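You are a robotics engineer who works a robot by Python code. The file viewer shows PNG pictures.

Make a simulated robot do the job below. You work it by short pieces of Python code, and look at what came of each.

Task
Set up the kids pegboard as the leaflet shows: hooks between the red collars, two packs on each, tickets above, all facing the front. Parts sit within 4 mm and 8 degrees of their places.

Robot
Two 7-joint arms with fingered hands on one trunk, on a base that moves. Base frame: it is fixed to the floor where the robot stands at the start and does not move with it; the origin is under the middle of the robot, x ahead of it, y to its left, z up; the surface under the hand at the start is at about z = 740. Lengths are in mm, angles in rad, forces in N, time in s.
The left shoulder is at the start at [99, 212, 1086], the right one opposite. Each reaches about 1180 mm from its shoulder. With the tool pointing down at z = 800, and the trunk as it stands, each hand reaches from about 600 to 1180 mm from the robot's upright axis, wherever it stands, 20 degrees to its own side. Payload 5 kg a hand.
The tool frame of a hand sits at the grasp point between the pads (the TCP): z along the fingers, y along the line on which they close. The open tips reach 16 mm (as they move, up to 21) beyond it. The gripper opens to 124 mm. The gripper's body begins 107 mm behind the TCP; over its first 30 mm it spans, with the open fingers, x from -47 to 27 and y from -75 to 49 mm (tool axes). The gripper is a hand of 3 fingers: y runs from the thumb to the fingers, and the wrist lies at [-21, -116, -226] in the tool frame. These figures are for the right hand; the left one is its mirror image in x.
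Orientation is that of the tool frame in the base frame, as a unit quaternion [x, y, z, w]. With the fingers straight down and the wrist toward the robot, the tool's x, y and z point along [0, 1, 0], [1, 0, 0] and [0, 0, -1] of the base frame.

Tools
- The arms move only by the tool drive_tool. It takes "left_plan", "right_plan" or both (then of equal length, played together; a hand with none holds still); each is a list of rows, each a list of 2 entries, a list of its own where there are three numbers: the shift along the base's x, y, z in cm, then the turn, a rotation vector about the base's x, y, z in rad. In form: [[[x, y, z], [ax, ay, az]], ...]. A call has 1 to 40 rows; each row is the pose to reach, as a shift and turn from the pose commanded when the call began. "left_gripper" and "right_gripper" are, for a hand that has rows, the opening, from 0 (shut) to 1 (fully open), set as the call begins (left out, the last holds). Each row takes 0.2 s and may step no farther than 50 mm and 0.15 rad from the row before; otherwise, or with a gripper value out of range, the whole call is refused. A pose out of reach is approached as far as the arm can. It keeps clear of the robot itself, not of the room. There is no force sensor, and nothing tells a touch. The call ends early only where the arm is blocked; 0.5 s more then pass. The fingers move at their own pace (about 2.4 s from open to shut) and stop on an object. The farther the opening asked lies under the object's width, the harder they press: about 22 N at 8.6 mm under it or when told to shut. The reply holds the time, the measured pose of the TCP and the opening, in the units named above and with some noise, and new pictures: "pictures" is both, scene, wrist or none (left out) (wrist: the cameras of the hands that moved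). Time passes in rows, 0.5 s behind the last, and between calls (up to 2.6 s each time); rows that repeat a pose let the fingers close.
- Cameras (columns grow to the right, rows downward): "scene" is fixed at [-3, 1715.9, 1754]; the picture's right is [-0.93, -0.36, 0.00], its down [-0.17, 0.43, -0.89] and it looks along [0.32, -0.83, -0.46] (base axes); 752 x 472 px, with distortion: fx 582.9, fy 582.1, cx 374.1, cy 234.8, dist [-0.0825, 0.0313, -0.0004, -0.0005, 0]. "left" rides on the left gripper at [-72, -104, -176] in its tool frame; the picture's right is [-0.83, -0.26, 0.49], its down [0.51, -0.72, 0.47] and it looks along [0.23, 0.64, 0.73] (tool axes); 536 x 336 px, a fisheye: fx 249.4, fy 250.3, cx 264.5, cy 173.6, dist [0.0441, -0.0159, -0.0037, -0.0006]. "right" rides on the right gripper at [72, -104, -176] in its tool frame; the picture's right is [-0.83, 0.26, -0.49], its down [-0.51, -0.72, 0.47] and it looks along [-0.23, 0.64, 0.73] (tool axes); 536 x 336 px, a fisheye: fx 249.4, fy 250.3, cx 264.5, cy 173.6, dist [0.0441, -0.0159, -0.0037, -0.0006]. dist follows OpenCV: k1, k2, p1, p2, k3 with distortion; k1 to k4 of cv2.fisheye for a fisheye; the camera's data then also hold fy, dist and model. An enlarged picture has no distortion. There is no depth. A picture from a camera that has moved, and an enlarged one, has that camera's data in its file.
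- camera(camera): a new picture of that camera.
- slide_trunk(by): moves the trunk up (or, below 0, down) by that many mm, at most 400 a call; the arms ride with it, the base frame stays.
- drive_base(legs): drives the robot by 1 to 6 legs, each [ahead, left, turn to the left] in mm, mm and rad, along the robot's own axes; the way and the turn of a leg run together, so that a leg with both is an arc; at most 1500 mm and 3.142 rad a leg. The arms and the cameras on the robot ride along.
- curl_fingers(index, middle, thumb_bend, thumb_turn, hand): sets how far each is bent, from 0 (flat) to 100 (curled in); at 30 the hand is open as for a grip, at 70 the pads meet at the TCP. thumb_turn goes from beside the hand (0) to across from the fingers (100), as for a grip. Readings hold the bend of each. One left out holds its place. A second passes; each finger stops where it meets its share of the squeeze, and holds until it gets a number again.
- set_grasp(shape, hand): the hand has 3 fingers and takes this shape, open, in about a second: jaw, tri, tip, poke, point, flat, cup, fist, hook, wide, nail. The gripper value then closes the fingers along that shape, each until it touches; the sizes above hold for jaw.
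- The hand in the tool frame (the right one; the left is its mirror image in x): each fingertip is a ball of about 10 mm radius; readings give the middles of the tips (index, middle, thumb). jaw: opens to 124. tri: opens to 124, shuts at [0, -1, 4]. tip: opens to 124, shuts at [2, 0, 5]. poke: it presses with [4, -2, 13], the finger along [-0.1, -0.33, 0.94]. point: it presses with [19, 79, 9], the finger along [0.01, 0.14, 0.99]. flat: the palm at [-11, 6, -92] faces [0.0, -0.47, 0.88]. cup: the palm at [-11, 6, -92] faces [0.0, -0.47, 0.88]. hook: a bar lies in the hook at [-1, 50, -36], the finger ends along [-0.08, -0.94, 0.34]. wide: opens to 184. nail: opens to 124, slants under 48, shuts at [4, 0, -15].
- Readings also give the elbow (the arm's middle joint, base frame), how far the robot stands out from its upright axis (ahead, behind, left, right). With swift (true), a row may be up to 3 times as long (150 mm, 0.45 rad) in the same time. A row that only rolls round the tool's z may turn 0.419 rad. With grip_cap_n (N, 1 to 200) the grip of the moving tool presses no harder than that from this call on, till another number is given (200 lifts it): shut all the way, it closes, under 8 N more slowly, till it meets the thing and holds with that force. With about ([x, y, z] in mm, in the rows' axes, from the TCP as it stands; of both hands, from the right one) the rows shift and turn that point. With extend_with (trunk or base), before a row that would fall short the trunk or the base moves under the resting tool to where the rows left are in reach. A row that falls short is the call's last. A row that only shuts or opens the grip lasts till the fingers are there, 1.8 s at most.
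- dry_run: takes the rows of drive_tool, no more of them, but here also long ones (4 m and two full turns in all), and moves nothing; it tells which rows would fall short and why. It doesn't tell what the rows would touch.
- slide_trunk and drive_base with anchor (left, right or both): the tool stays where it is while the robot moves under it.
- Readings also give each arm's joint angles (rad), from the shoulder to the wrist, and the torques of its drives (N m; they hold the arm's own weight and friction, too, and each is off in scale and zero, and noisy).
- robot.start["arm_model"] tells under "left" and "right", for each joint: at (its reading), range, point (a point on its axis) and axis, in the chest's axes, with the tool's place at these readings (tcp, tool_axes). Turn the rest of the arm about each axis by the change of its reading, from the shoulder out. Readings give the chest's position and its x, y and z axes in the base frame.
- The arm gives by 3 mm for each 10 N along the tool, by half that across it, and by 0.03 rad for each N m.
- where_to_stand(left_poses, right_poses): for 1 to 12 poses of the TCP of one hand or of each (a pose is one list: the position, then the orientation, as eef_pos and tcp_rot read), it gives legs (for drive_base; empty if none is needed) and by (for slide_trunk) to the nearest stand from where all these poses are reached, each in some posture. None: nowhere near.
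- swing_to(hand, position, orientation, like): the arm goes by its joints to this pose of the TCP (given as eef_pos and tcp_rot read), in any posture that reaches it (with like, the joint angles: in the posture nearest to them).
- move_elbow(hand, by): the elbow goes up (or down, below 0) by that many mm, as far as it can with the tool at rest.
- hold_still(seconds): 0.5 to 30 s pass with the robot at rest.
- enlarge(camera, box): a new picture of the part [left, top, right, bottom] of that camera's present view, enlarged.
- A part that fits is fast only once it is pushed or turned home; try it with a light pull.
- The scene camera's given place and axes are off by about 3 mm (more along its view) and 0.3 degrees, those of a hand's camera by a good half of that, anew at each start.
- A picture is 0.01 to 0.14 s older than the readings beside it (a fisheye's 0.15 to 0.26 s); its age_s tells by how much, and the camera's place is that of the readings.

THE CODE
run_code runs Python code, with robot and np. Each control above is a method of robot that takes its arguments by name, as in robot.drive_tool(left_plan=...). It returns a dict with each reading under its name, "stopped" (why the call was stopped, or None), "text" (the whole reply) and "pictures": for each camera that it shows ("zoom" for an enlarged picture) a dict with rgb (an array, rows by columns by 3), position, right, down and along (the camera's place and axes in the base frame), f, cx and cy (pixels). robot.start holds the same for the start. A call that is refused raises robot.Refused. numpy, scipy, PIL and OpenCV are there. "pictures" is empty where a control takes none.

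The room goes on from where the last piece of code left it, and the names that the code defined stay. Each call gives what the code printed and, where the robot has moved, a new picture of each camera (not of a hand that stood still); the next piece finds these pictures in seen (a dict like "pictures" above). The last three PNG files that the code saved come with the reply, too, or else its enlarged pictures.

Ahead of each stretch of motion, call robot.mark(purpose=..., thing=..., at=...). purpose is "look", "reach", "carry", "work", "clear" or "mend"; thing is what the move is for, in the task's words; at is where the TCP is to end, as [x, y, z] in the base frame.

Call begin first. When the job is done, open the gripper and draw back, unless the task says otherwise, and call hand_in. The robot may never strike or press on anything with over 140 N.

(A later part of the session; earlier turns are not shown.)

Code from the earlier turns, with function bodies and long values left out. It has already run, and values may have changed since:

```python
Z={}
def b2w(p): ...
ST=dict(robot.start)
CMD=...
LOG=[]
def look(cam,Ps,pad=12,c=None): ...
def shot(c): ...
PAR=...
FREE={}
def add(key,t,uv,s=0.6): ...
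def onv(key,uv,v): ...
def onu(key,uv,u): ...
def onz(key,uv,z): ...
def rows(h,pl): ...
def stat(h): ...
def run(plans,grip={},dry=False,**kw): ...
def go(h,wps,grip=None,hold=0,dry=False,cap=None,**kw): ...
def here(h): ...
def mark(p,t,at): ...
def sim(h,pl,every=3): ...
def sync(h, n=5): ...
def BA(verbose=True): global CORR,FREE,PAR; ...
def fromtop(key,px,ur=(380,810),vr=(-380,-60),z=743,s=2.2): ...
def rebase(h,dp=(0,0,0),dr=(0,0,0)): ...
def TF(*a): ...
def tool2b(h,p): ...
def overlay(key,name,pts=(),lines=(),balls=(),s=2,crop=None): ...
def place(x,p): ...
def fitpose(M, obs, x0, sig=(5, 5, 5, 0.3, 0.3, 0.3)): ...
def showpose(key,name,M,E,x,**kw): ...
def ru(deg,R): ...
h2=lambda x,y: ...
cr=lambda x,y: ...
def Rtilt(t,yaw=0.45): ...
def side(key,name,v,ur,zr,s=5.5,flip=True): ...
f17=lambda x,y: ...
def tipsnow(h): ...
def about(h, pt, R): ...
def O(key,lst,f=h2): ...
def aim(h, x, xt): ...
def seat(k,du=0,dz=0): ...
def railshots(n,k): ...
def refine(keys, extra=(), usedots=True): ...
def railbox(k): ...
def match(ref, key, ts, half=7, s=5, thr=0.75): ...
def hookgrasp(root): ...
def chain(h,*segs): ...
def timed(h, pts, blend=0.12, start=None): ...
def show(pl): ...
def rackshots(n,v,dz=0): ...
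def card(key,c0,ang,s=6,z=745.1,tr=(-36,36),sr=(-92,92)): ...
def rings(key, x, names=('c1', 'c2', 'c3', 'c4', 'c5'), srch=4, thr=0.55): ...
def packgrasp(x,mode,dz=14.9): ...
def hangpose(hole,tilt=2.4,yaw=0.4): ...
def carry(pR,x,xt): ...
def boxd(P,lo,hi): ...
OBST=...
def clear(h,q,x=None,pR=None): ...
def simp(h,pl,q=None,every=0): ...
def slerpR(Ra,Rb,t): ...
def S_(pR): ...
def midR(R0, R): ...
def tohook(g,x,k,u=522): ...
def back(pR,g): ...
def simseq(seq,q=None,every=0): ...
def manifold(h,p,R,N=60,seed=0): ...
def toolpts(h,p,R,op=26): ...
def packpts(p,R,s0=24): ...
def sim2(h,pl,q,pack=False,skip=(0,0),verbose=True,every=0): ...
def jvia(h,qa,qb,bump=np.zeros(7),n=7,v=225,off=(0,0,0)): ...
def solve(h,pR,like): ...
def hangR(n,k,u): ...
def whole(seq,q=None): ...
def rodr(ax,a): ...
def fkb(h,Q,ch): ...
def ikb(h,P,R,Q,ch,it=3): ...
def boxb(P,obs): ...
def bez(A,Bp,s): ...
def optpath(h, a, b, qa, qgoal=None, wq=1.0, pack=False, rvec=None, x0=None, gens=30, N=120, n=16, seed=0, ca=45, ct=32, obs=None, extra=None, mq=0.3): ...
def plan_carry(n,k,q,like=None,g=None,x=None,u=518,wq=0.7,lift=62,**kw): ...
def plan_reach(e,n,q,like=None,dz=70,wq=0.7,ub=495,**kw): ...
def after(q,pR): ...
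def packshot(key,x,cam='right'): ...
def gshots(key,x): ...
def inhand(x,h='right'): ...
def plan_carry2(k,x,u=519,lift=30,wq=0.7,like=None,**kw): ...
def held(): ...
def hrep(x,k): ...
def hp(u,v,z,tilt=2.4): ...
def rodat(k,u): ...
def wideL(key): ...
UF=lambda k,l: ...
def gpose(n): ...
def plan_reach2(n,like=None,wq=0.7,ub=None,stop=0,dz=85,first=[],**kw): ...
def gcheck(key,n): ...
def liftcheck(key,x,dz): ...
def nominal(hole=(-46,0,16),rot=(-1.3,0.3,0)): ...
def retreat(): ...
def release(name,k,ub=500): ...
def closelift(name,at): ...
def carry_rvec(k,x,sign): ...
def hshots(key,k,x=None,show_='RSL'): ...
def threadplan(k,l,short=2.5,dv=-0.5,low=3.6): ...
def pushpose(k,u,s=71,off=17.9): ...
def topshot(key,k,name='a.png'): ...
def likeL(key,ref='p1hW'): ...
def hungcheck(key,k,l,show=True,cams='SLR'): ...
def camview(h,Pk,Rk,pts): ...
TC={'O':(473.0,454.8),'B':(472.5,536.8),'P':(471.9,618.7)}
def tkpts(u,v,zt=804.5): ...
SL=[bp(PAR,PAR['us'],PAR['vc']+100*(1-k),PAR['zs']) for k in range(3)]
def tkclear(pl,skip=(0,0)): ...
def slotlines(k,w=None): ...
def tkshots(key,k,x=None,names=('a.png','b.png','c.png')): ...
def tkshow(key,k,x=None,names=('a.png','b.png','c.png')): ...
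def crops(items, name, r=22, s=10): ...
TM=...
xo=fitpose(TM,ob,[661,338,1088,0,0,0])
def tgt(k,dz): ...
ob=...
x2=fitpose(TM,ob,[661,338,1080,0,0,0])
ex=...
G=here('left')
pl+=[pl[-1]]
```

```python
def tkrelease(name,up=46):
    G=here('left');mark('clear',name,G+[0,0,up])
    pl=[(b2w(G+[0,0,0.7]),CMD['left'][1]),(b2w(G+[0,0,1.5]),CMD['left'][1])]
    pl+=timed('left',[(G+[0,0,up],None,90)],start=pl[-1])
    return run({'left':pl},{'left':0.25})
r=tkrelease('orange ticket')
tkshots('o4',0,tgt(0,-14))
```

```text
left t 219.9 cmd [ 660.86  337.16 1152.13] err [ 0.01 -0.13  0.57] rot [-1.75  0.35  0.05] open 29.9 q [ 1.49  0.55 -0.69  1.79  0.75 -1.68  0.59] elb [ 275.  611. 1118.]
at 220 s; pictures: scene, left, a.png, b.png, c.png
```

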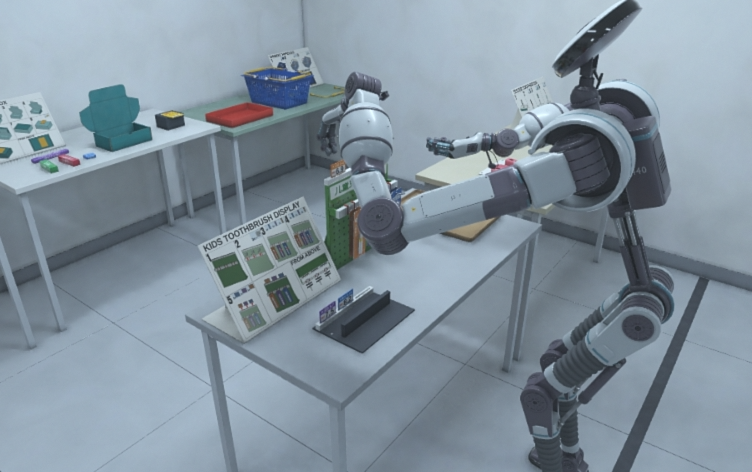

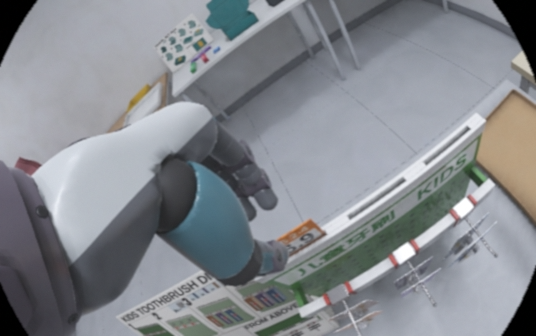

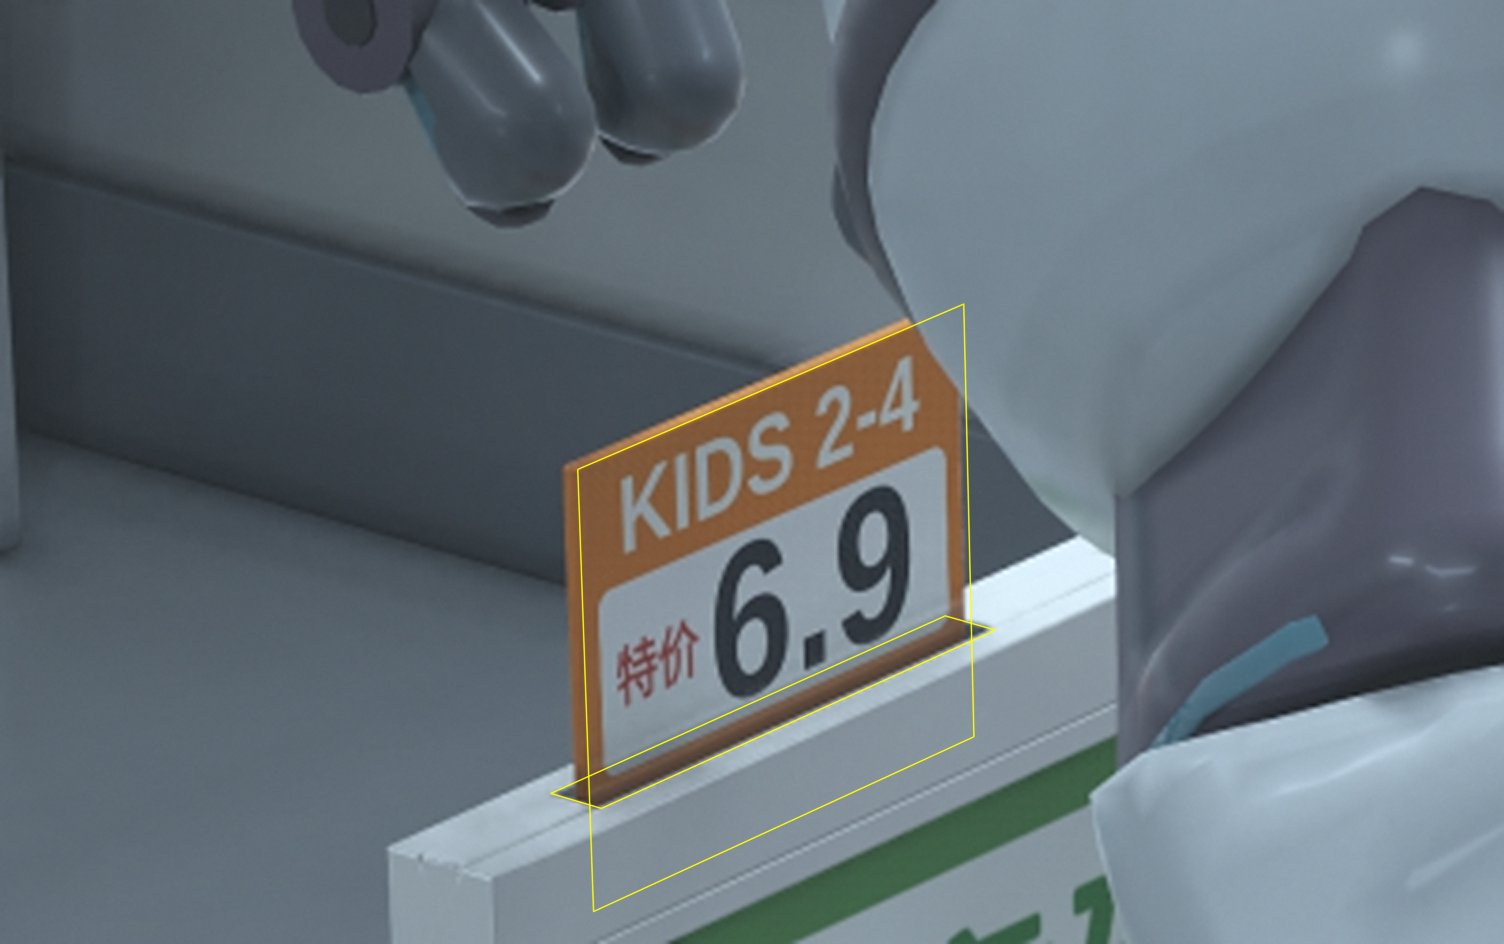

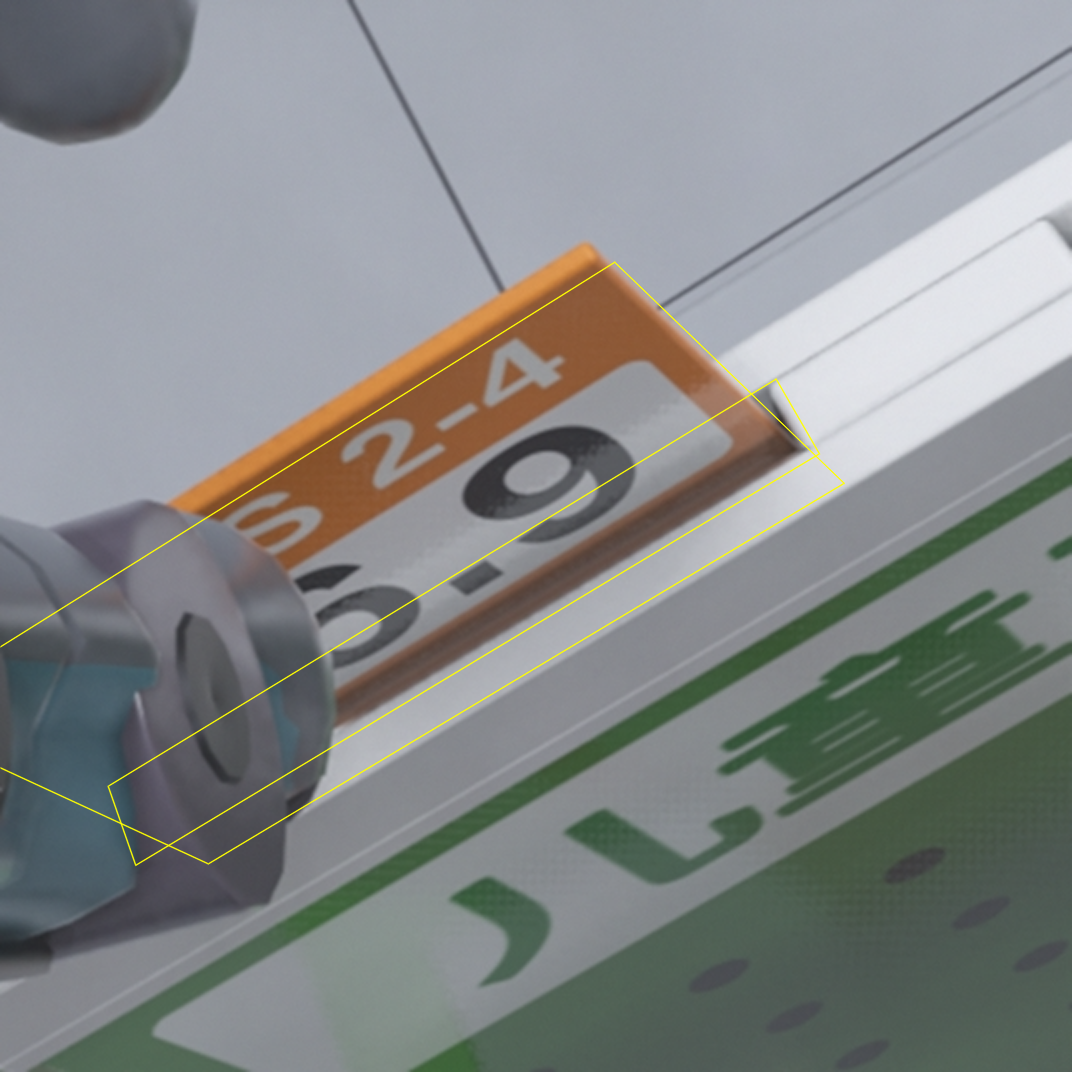

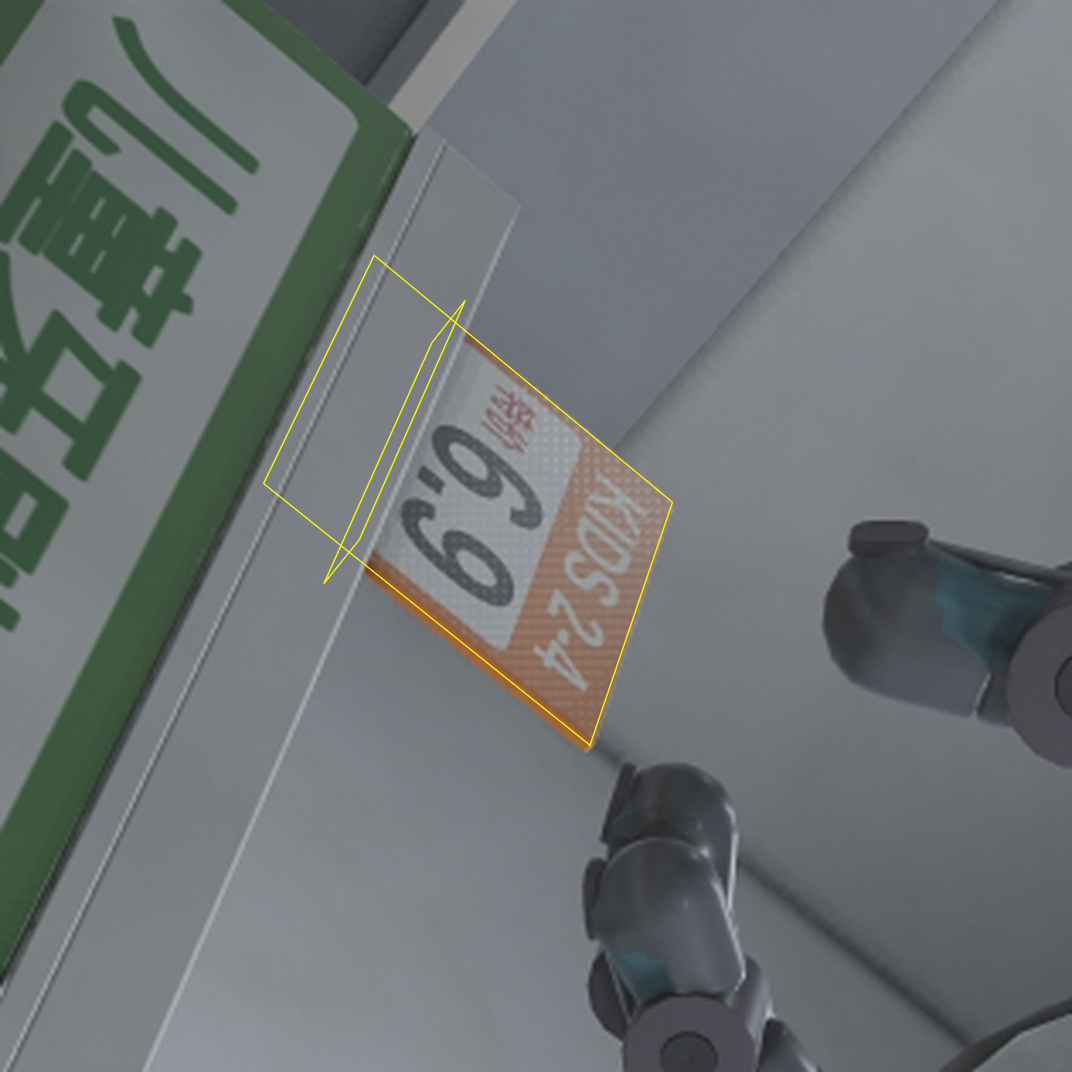

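```python
RIN=CMD['left'][1];GIN=here('left')-[0,0,46]
OBST['tk0']=([658,302,1078],[664,374,1120])
RG=Rtilt(1.5,-1.3)
G=np.array([TC['P'][0]+0.5,TC['P'][1]-0.5,796.3]);H0=here('left')
pl=timed('left',[(H0+[-45,35,6],None,200),((540,500,1040),RG,220),((482,605,895),RG,220),(G+[0,0,45],RG,180),(G,RG,75)])
q,_=sim2('left',pl,np.array(ST['left_joint angles']),skip=(0,5));show(pl)
mark('reach','purple ticket',G)
r=run({'left':pl})
tp=tipsnow('left');print(tp)
def rackshots(key,c):
    u,v=TC[c];tp=tipsnow('left')
    Z[key+'S']=look('scene',[[u,v+45,760],[u,v-45,760],[u-28,v,830],[u+32,v,830]],4)
    overlay(key+'S','a.png',lines=[tkpts(u,v)],balls=[(t,10) for t in tp])
    Z[key+'L']=look('left',[[u,v+45,760],[u,v-45,760],[u-28,v,810],[u+32,v,810],[u,v-45,810]],8)
    overlay(key+'L','b.png',lines=[tkpts(u,v)],balls=[(t,10) for t in tp])
rackshots('p0','P')
```

```text
n 17 err 0.0 margin 0.30 dq 0.10 | arm 70 hand-tickets r16 | tool 24 fing-tk0 r0 q [ 0.52  1.14 -0.41  1.9   0.78 -0.86  0.49] elb [ -67.  778. 1077.]
17 rows [(646, 349, 1154), (622, 371, 1152), (601, 398, 1134), (584, 426, 1108), (567, 455, 1082), (550, 483, 1055), (535, 509, 1026), (522, 533, 994), (508, 557, 961), (495, 581, 928), (484, 601, 896), (477, 612, 864), (473, 617, 838), (472, 618, 822), (472, 618, 808), (472, 618, 798), (472, 618, 796)]
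left t 223.7 cmd [472.4 618.2 796.3] err [ 0.35  0.14 -0.1 ] rot [ 1.9  -5.04 -3.79] open 30.2 q [ 0.53  1.14 -0.41  1.91  0.78 -0.86  0.49] elb [ -68.  778. 1078.]
[[497.45 608.79 792.16]
 [497.78 632.59 792.3 ]
 [446.48 619.04 792.08]]
at 224 s; pictures: scene, left, a.png, b.png
```

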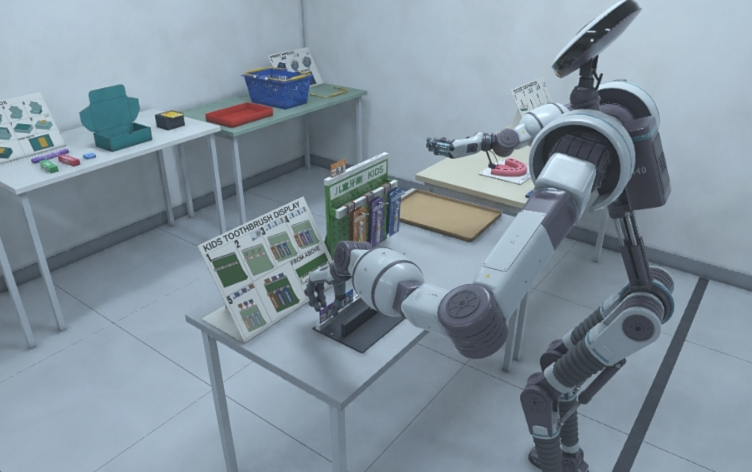

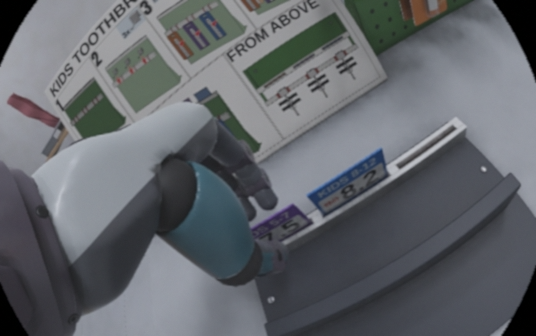

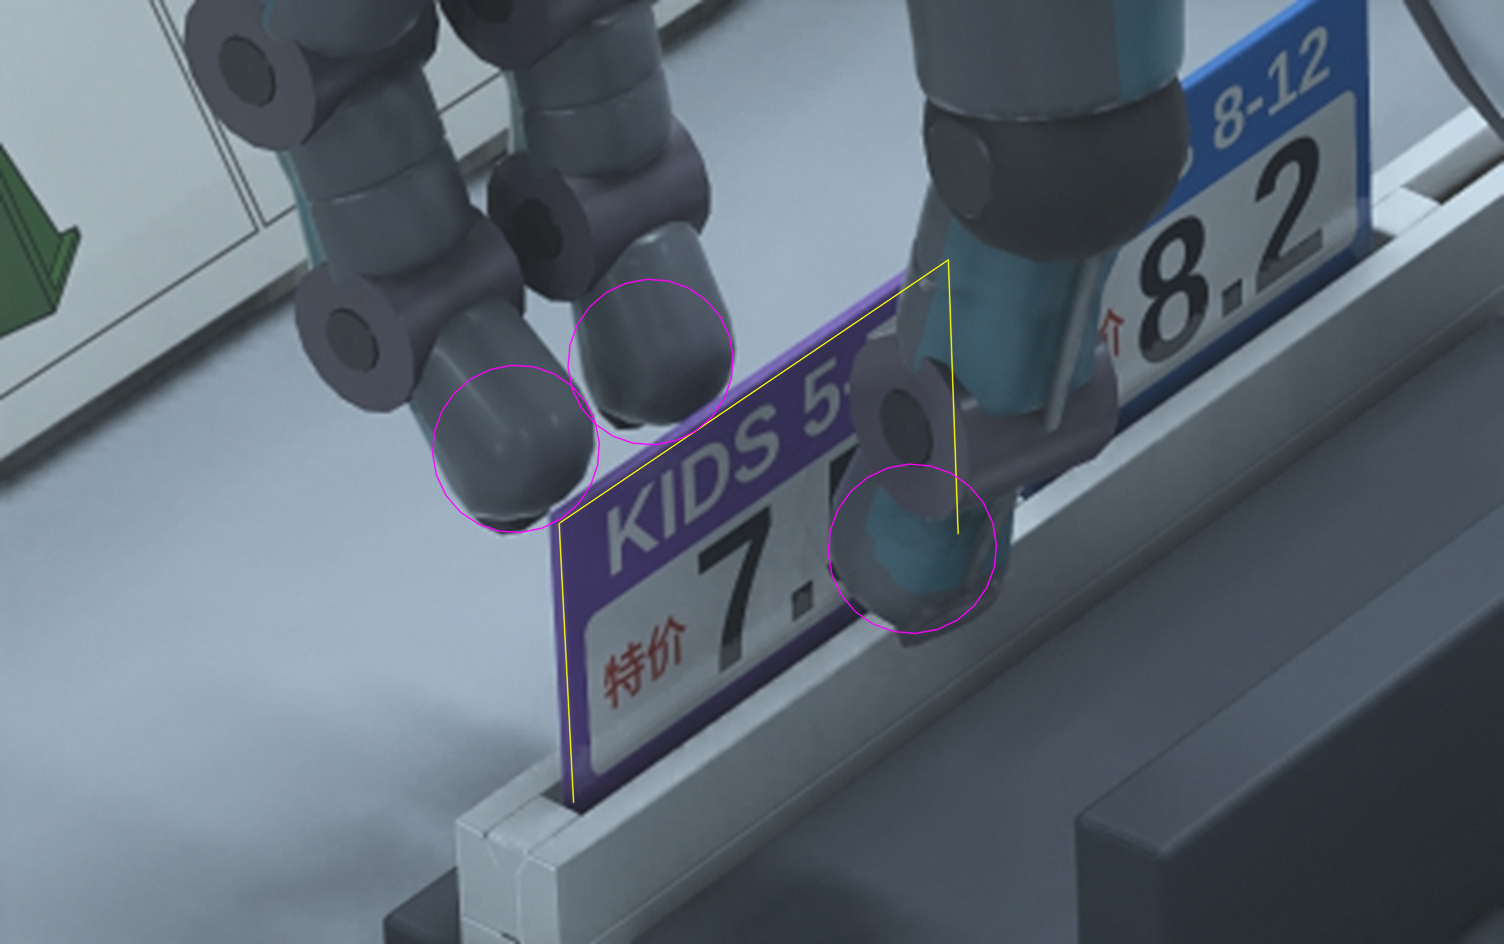

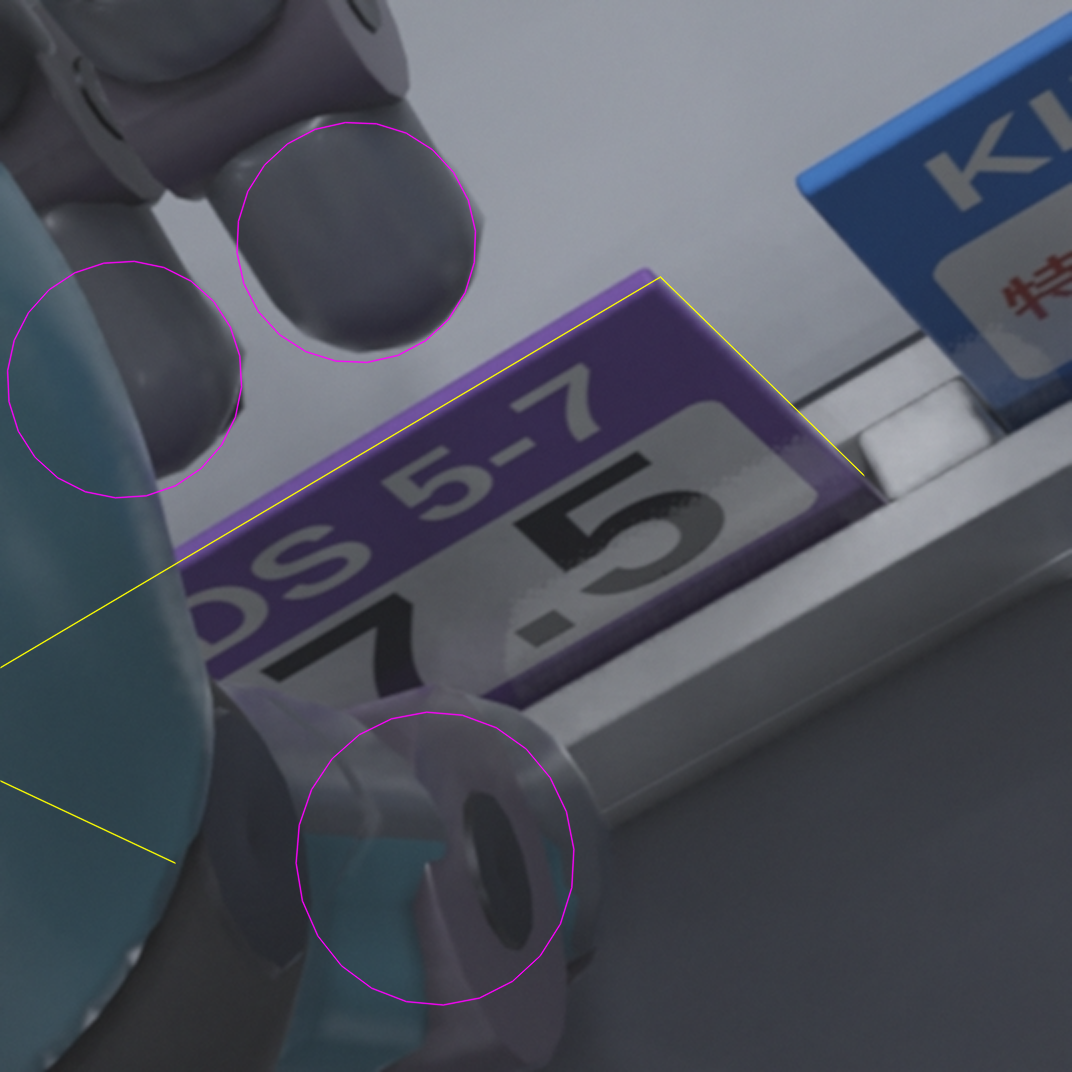

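```python
r=run({'left':[CMD['left']]*2},{'left':0},grip_cap_n=12)
print(ST['left_fingertips'])
G=here('left');RS=Rtilt(2.0,-2.3)
H=GIN+(SL[1]-SL[0]);H[2]=1132.;print(H)
pl=timed('left',[(G+[0,0,22],None,45),(G+[0,0,60],None,140),((505,480,1010),RS,220),((575,290,1140),RS,220),(H+[-22,6,18],RS,200),(H+[-2,0,10],RS,110),(H,RS,50)])
pl+=[pl[-1]]
q,_=sim2('left',pl,np.array(ST['left_joint angles']),skip=(4,0));tkclear(pl,(4,4));show(pl)
assert ST['left_opening']<4
mark('carry','purple ticket',(H[0],H[1],1108))
r=run({'left':pl})
print(ST['left_fingertips'])
tkshots('p1',1)
```

```text
left t 225.6 cmd [472.4 618.2 796.3] err [ 0.33  0.24 -0.1 ] rot [ 4.7  -4.68 -3.76] open 2.0 q [ 0.53  1.14 -0.41  1.91  0.78 -0.86  0.49] elb [ -68.  778. 1078.]
[[-7.8, 8.3, 4.5], [16.3, 6.5, 3.7], [-0.1, -10.2, 2.8]]
[ 661.57  237.16 1132.  ]
n 21 err 0.0 margin 0.19 dq 0.11 | arm 74 hand-tickets r0 | tool 31 fing-tk0 r15 q [ 1.5   0.4  -0.77  1.78  0.65 -1.73  0.72] elb [ 308.  547. 1103.]
ticket clear 20 board r16
21 rows [(472, 618, 801), (472, 618, 809), (472, 618, 822), (473, 616, 845), (477, 600, 875), (483, 573, 907), (490, 544, 939), (497, 515, 971), (504, 485, 1002), (515, 453, 1028), (528, 418, 1052), (540, 384, 1076), (553, 349, 1099), (567, 315, 1122), (586, 285, 1139), (616, 261, 1146), (642, 244, 1146), (657, 238, 1140), (661, 237, 1133), (662, 237, 1132), (662, 237, 1132)]
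left t 229.9 cmd [ 661.57  237.16 1132.  ] err [-0.31  0.58  0.5 ] rot [ 3.09 -1.97 -0.73] open 0.1 q [ 1.49  0.4  -0.76  1.77  0.64 -1.73  0.71] elb [ 309.  544. 1101.]
[[-9.3, 8.1, 4.4], [15.5, 6.1, 4.5], [0.4, -11.0, 3.2]]
at 230 s; pictures: scene, left, a.png, b.png, c.png
```

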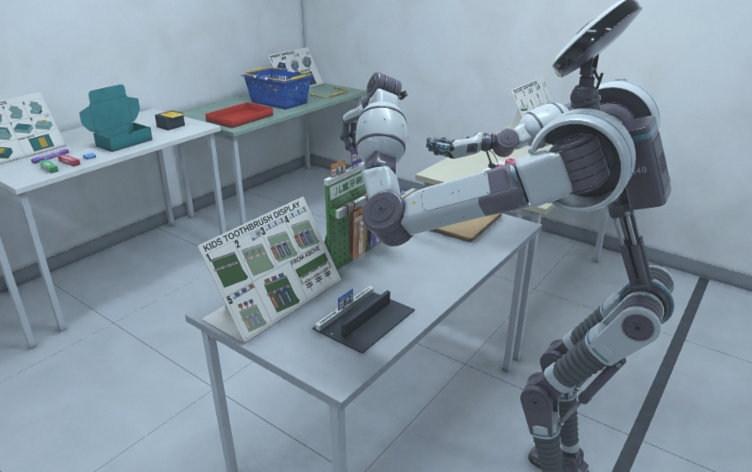

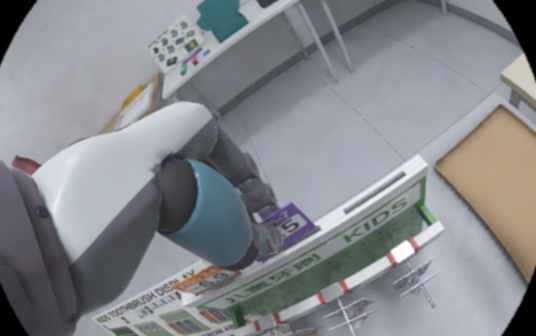

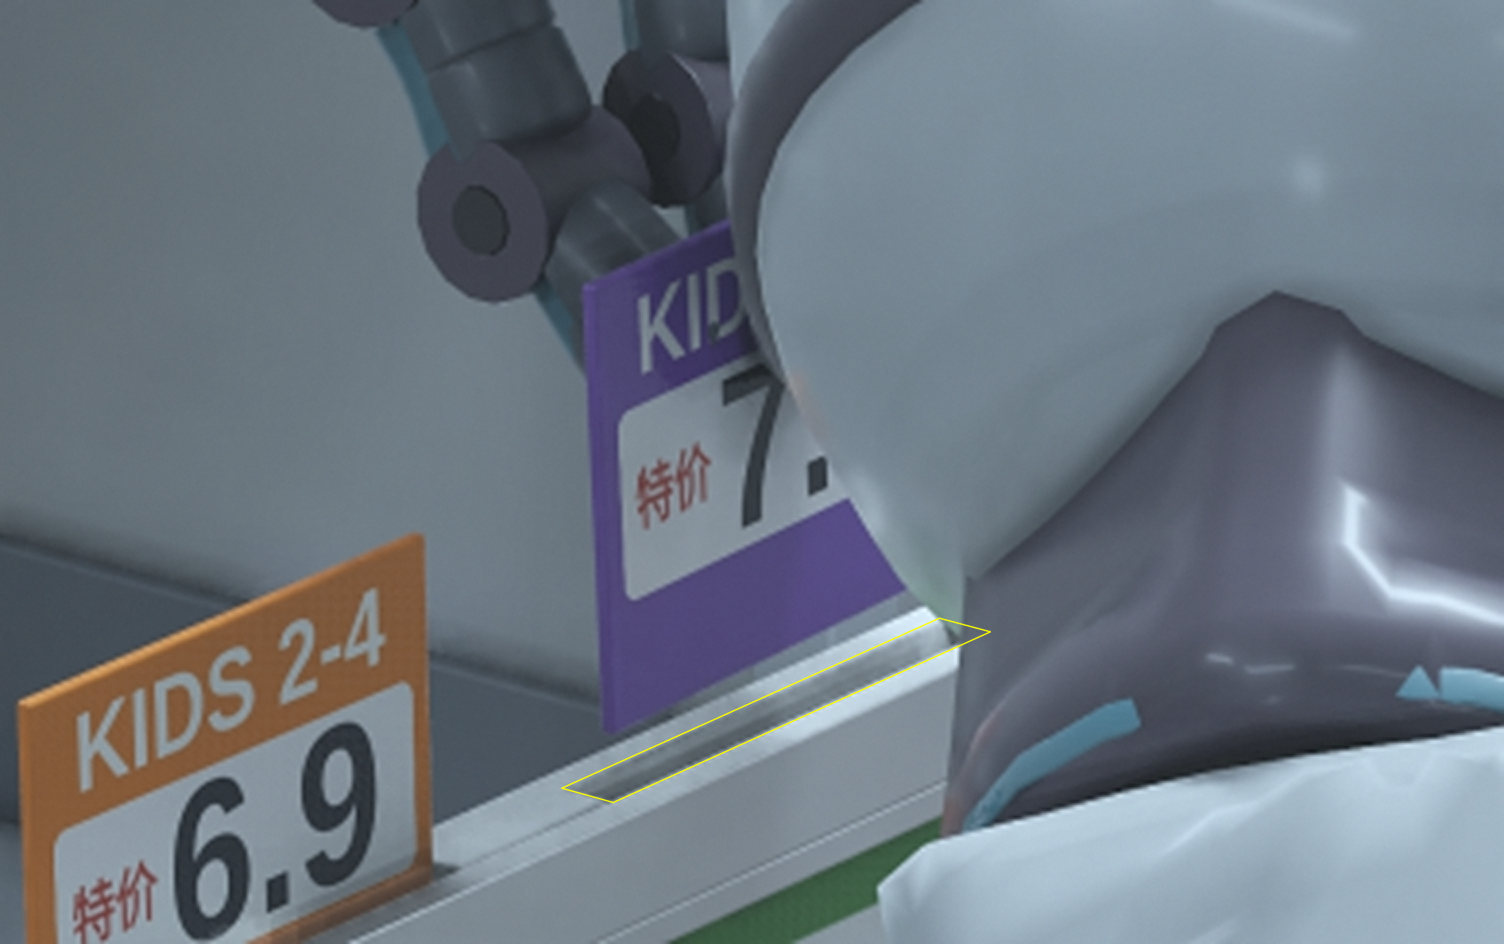

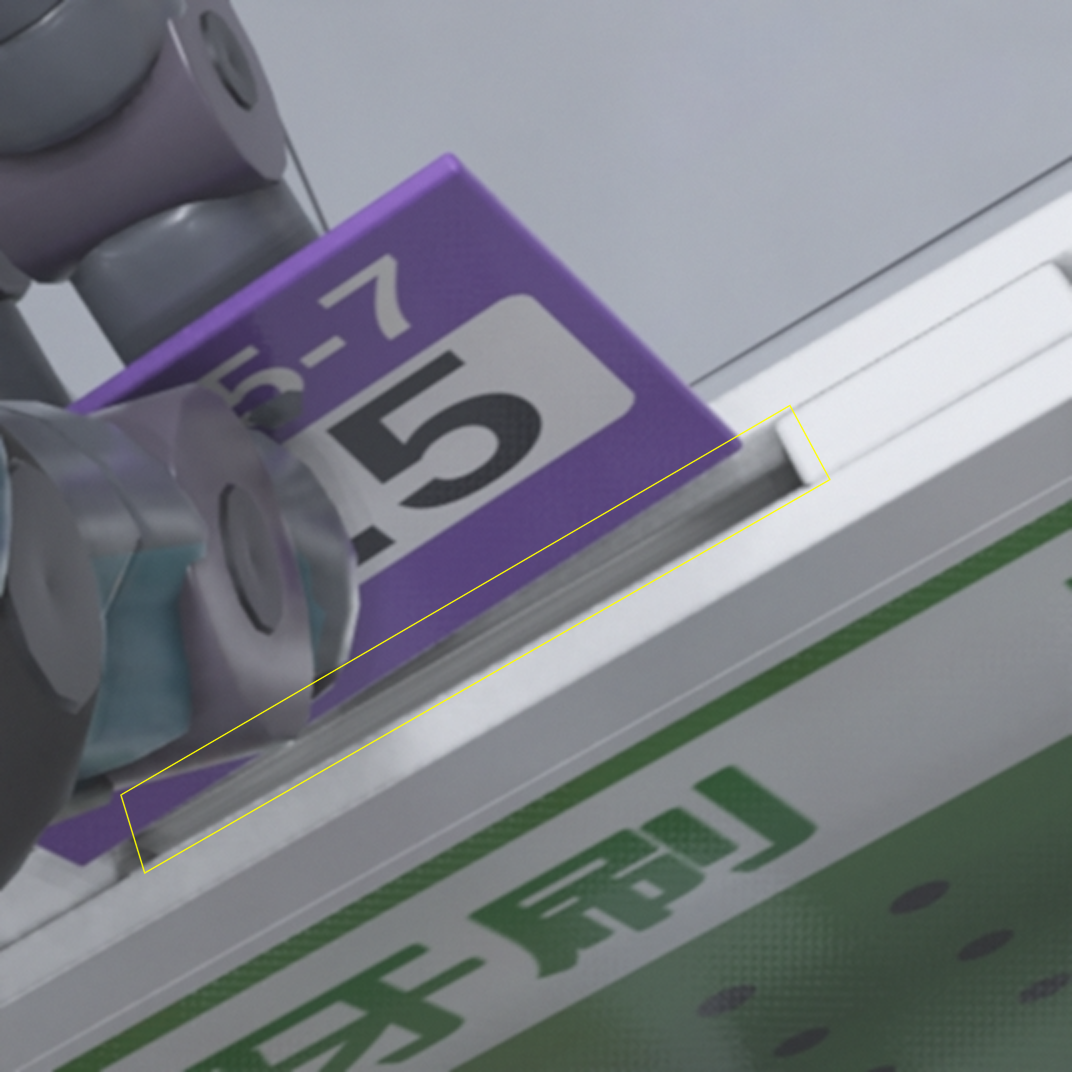

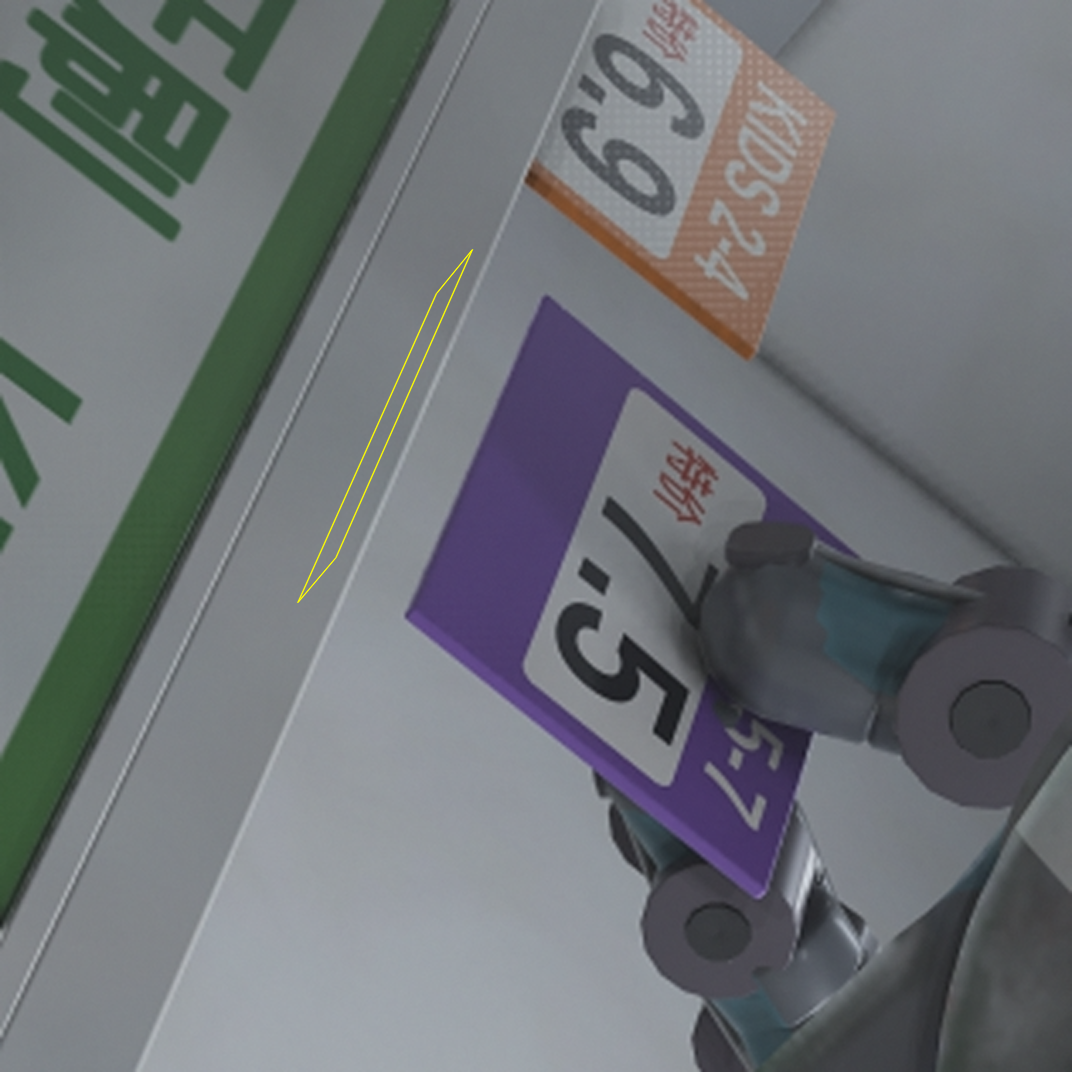

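```python
crops([('p1L',(773,421)),('p1L',(807,487)),('p1L',(126,878)),('p1L',(459,168)),('p1L',(742,446)),('p1L',(84,866)),('p1S',(594,289)),('p1S',(611,735)),('p1S',(611,802)),('p1R',(546,294)),('p1R',(410,608)),('p1R',(768,889))],'a.png',r=18)
print(shot(Z['p1R']))
```

```text
right331.0_-299.7_1012.2
at 230 s; pictures: a.png
```

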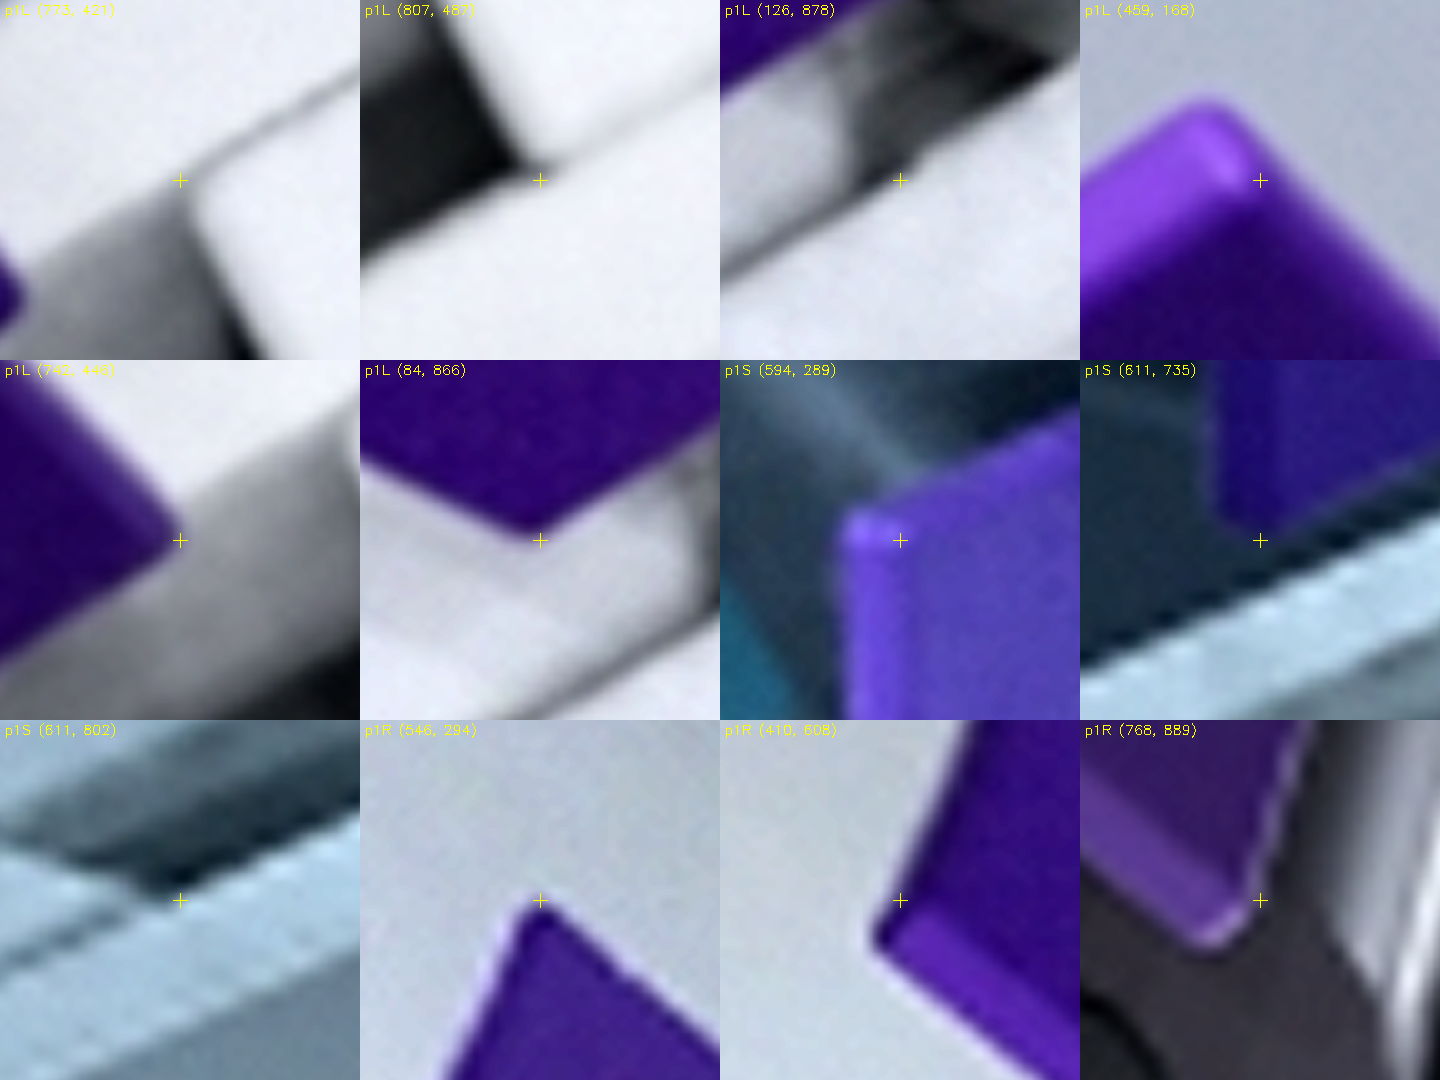

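```python
refine('p1L',[('p1L',('f','s1'+n),h2(*uv)) for n,uv in [('rb',(772,423)),('rf',(805,486)),('lf',(121,881))]],usedots=False)
print(onz('p1S',h2(608,803),PAR['zs']),FREE['s1lf'])
print('orange',onv('p1S',h2(27,704),373.6),onv('p1S',h2(424,536),303.6))
FREE['otl']=onv('p1S',h2(27,704),373.6);FREE['otr']=onv('p1S',h2(424,536),303.6)
Z['p1B']=look('right',[[655,398,780],[655,78,780],[655,78,1080],[655,398,1080]],4)
refine(['p1B'],[('p1R',('f','otl'),h2(836,112)),('p1R',('f','otr'),h2(757,351))])
obS=O('p1S',[('tl',(595,290)),('bl',(612,735)),(('bl','br'),(880,607))])
obL=O('p1L',[('tr',(459,169)),('br',(742,447)),('bl',(83,867))])
obR=O('p1R',[('bl',(546,293)),('br',(411,607)),('tr',(767,889))])
x=fitpose(TM,obS+obL,[661,238,1086,0,0,0]);x=fitpose(TM,obR+obL,[661,238,1086,0,0,0])
xp=fitpose(TM,obS+obL+obR,[661,238,1086,0,0,0]);print(SL[1])
```

```text
['p1L'] 3 corr [-1.15 -1.71  0.68] [ 1.31 -0.66  0.06] rms 0.27 [0.35 0.23 0.22]
[ 657.73  274.9  1077.95] [ 657.8   274.3  1077.95]
orange [ 659.93  373.6  1119.02] [ 660.65  303.6  1118.65]
['p1B'] 30 corr [ 0.23 -0.7   0.65] [-1.86  0.14 -0.52] rms 0.18 [0.78 0.14]
pos [ 659.84  239.17 1086.06] rot deg [-0.26  1.32  2.47] sd [0.43 0.36 0.44] [0.47 0.59 0.56] res [0.18 0.38 0.08 0.12 0.01 0.35]
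pos [ 659.11  238.83 1087.16] rot deg [-0.2   1.27  2.57] sd [0.32 0.33 0.32] [0.39 0.65 0.49] res [0.29 0.2  0.34 0.1  0.2  0.28]
pos [ 659.33  239.   1086.71] rot deg [-0.57  1.52  2.23] sd [0.31 0.3  0.27] [0.35 0.5  0.4 ] res [0.53 0.59 0.24 0.43 0.21 0.25 0.99 0.41 0.11]
[ 661.65  238.19 1077.95]
at 230 s; pictures: 811_zoom.png
```

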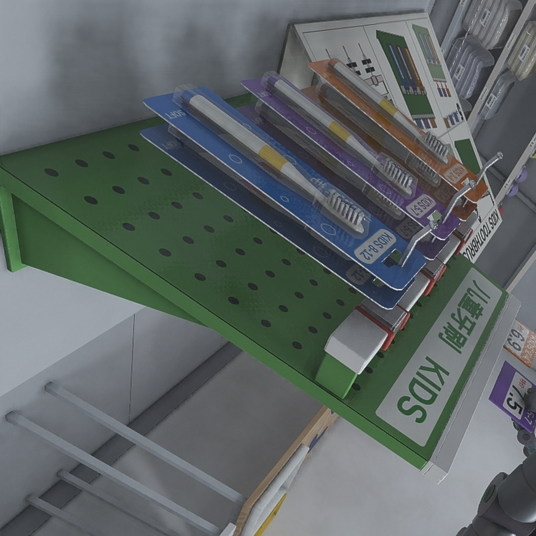

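```python
xp=np.array([659.6,239.1,1086.4,*np.radians([-0.3,1.35,2.4])])
p,R=aim('left',xp,tgt(1,2.0));print(p,here('left'))
pl=timed('left',[(p,R,18)]);pl+=[pl[-1]]
r=run({'left':pl});print(ST['left_fingertips'])
tkshots('p2',1,tgt(1,2.0))
```

```text
[ 662.37  235.96 1125.58] [ 661.57  237.16 1132.  ]
left t 231.0 cmd [ 662.37  235.96 1125.58] err [ 0.85  0.38 -0.48] rot [1.94 3.45 4.24] open 0.1 q [ 1.48  0.41 -0.77  1.78  0.63 -1.7   0.69] elb [ 304.  547. 1098.]
[[-9.3, 8.1, 4.4], [15.5, 6.1, 4.5], [0.4, -11.0, 3.2]]
at 231 s; pictures: scene, left, a.png, b.png, c.png
```

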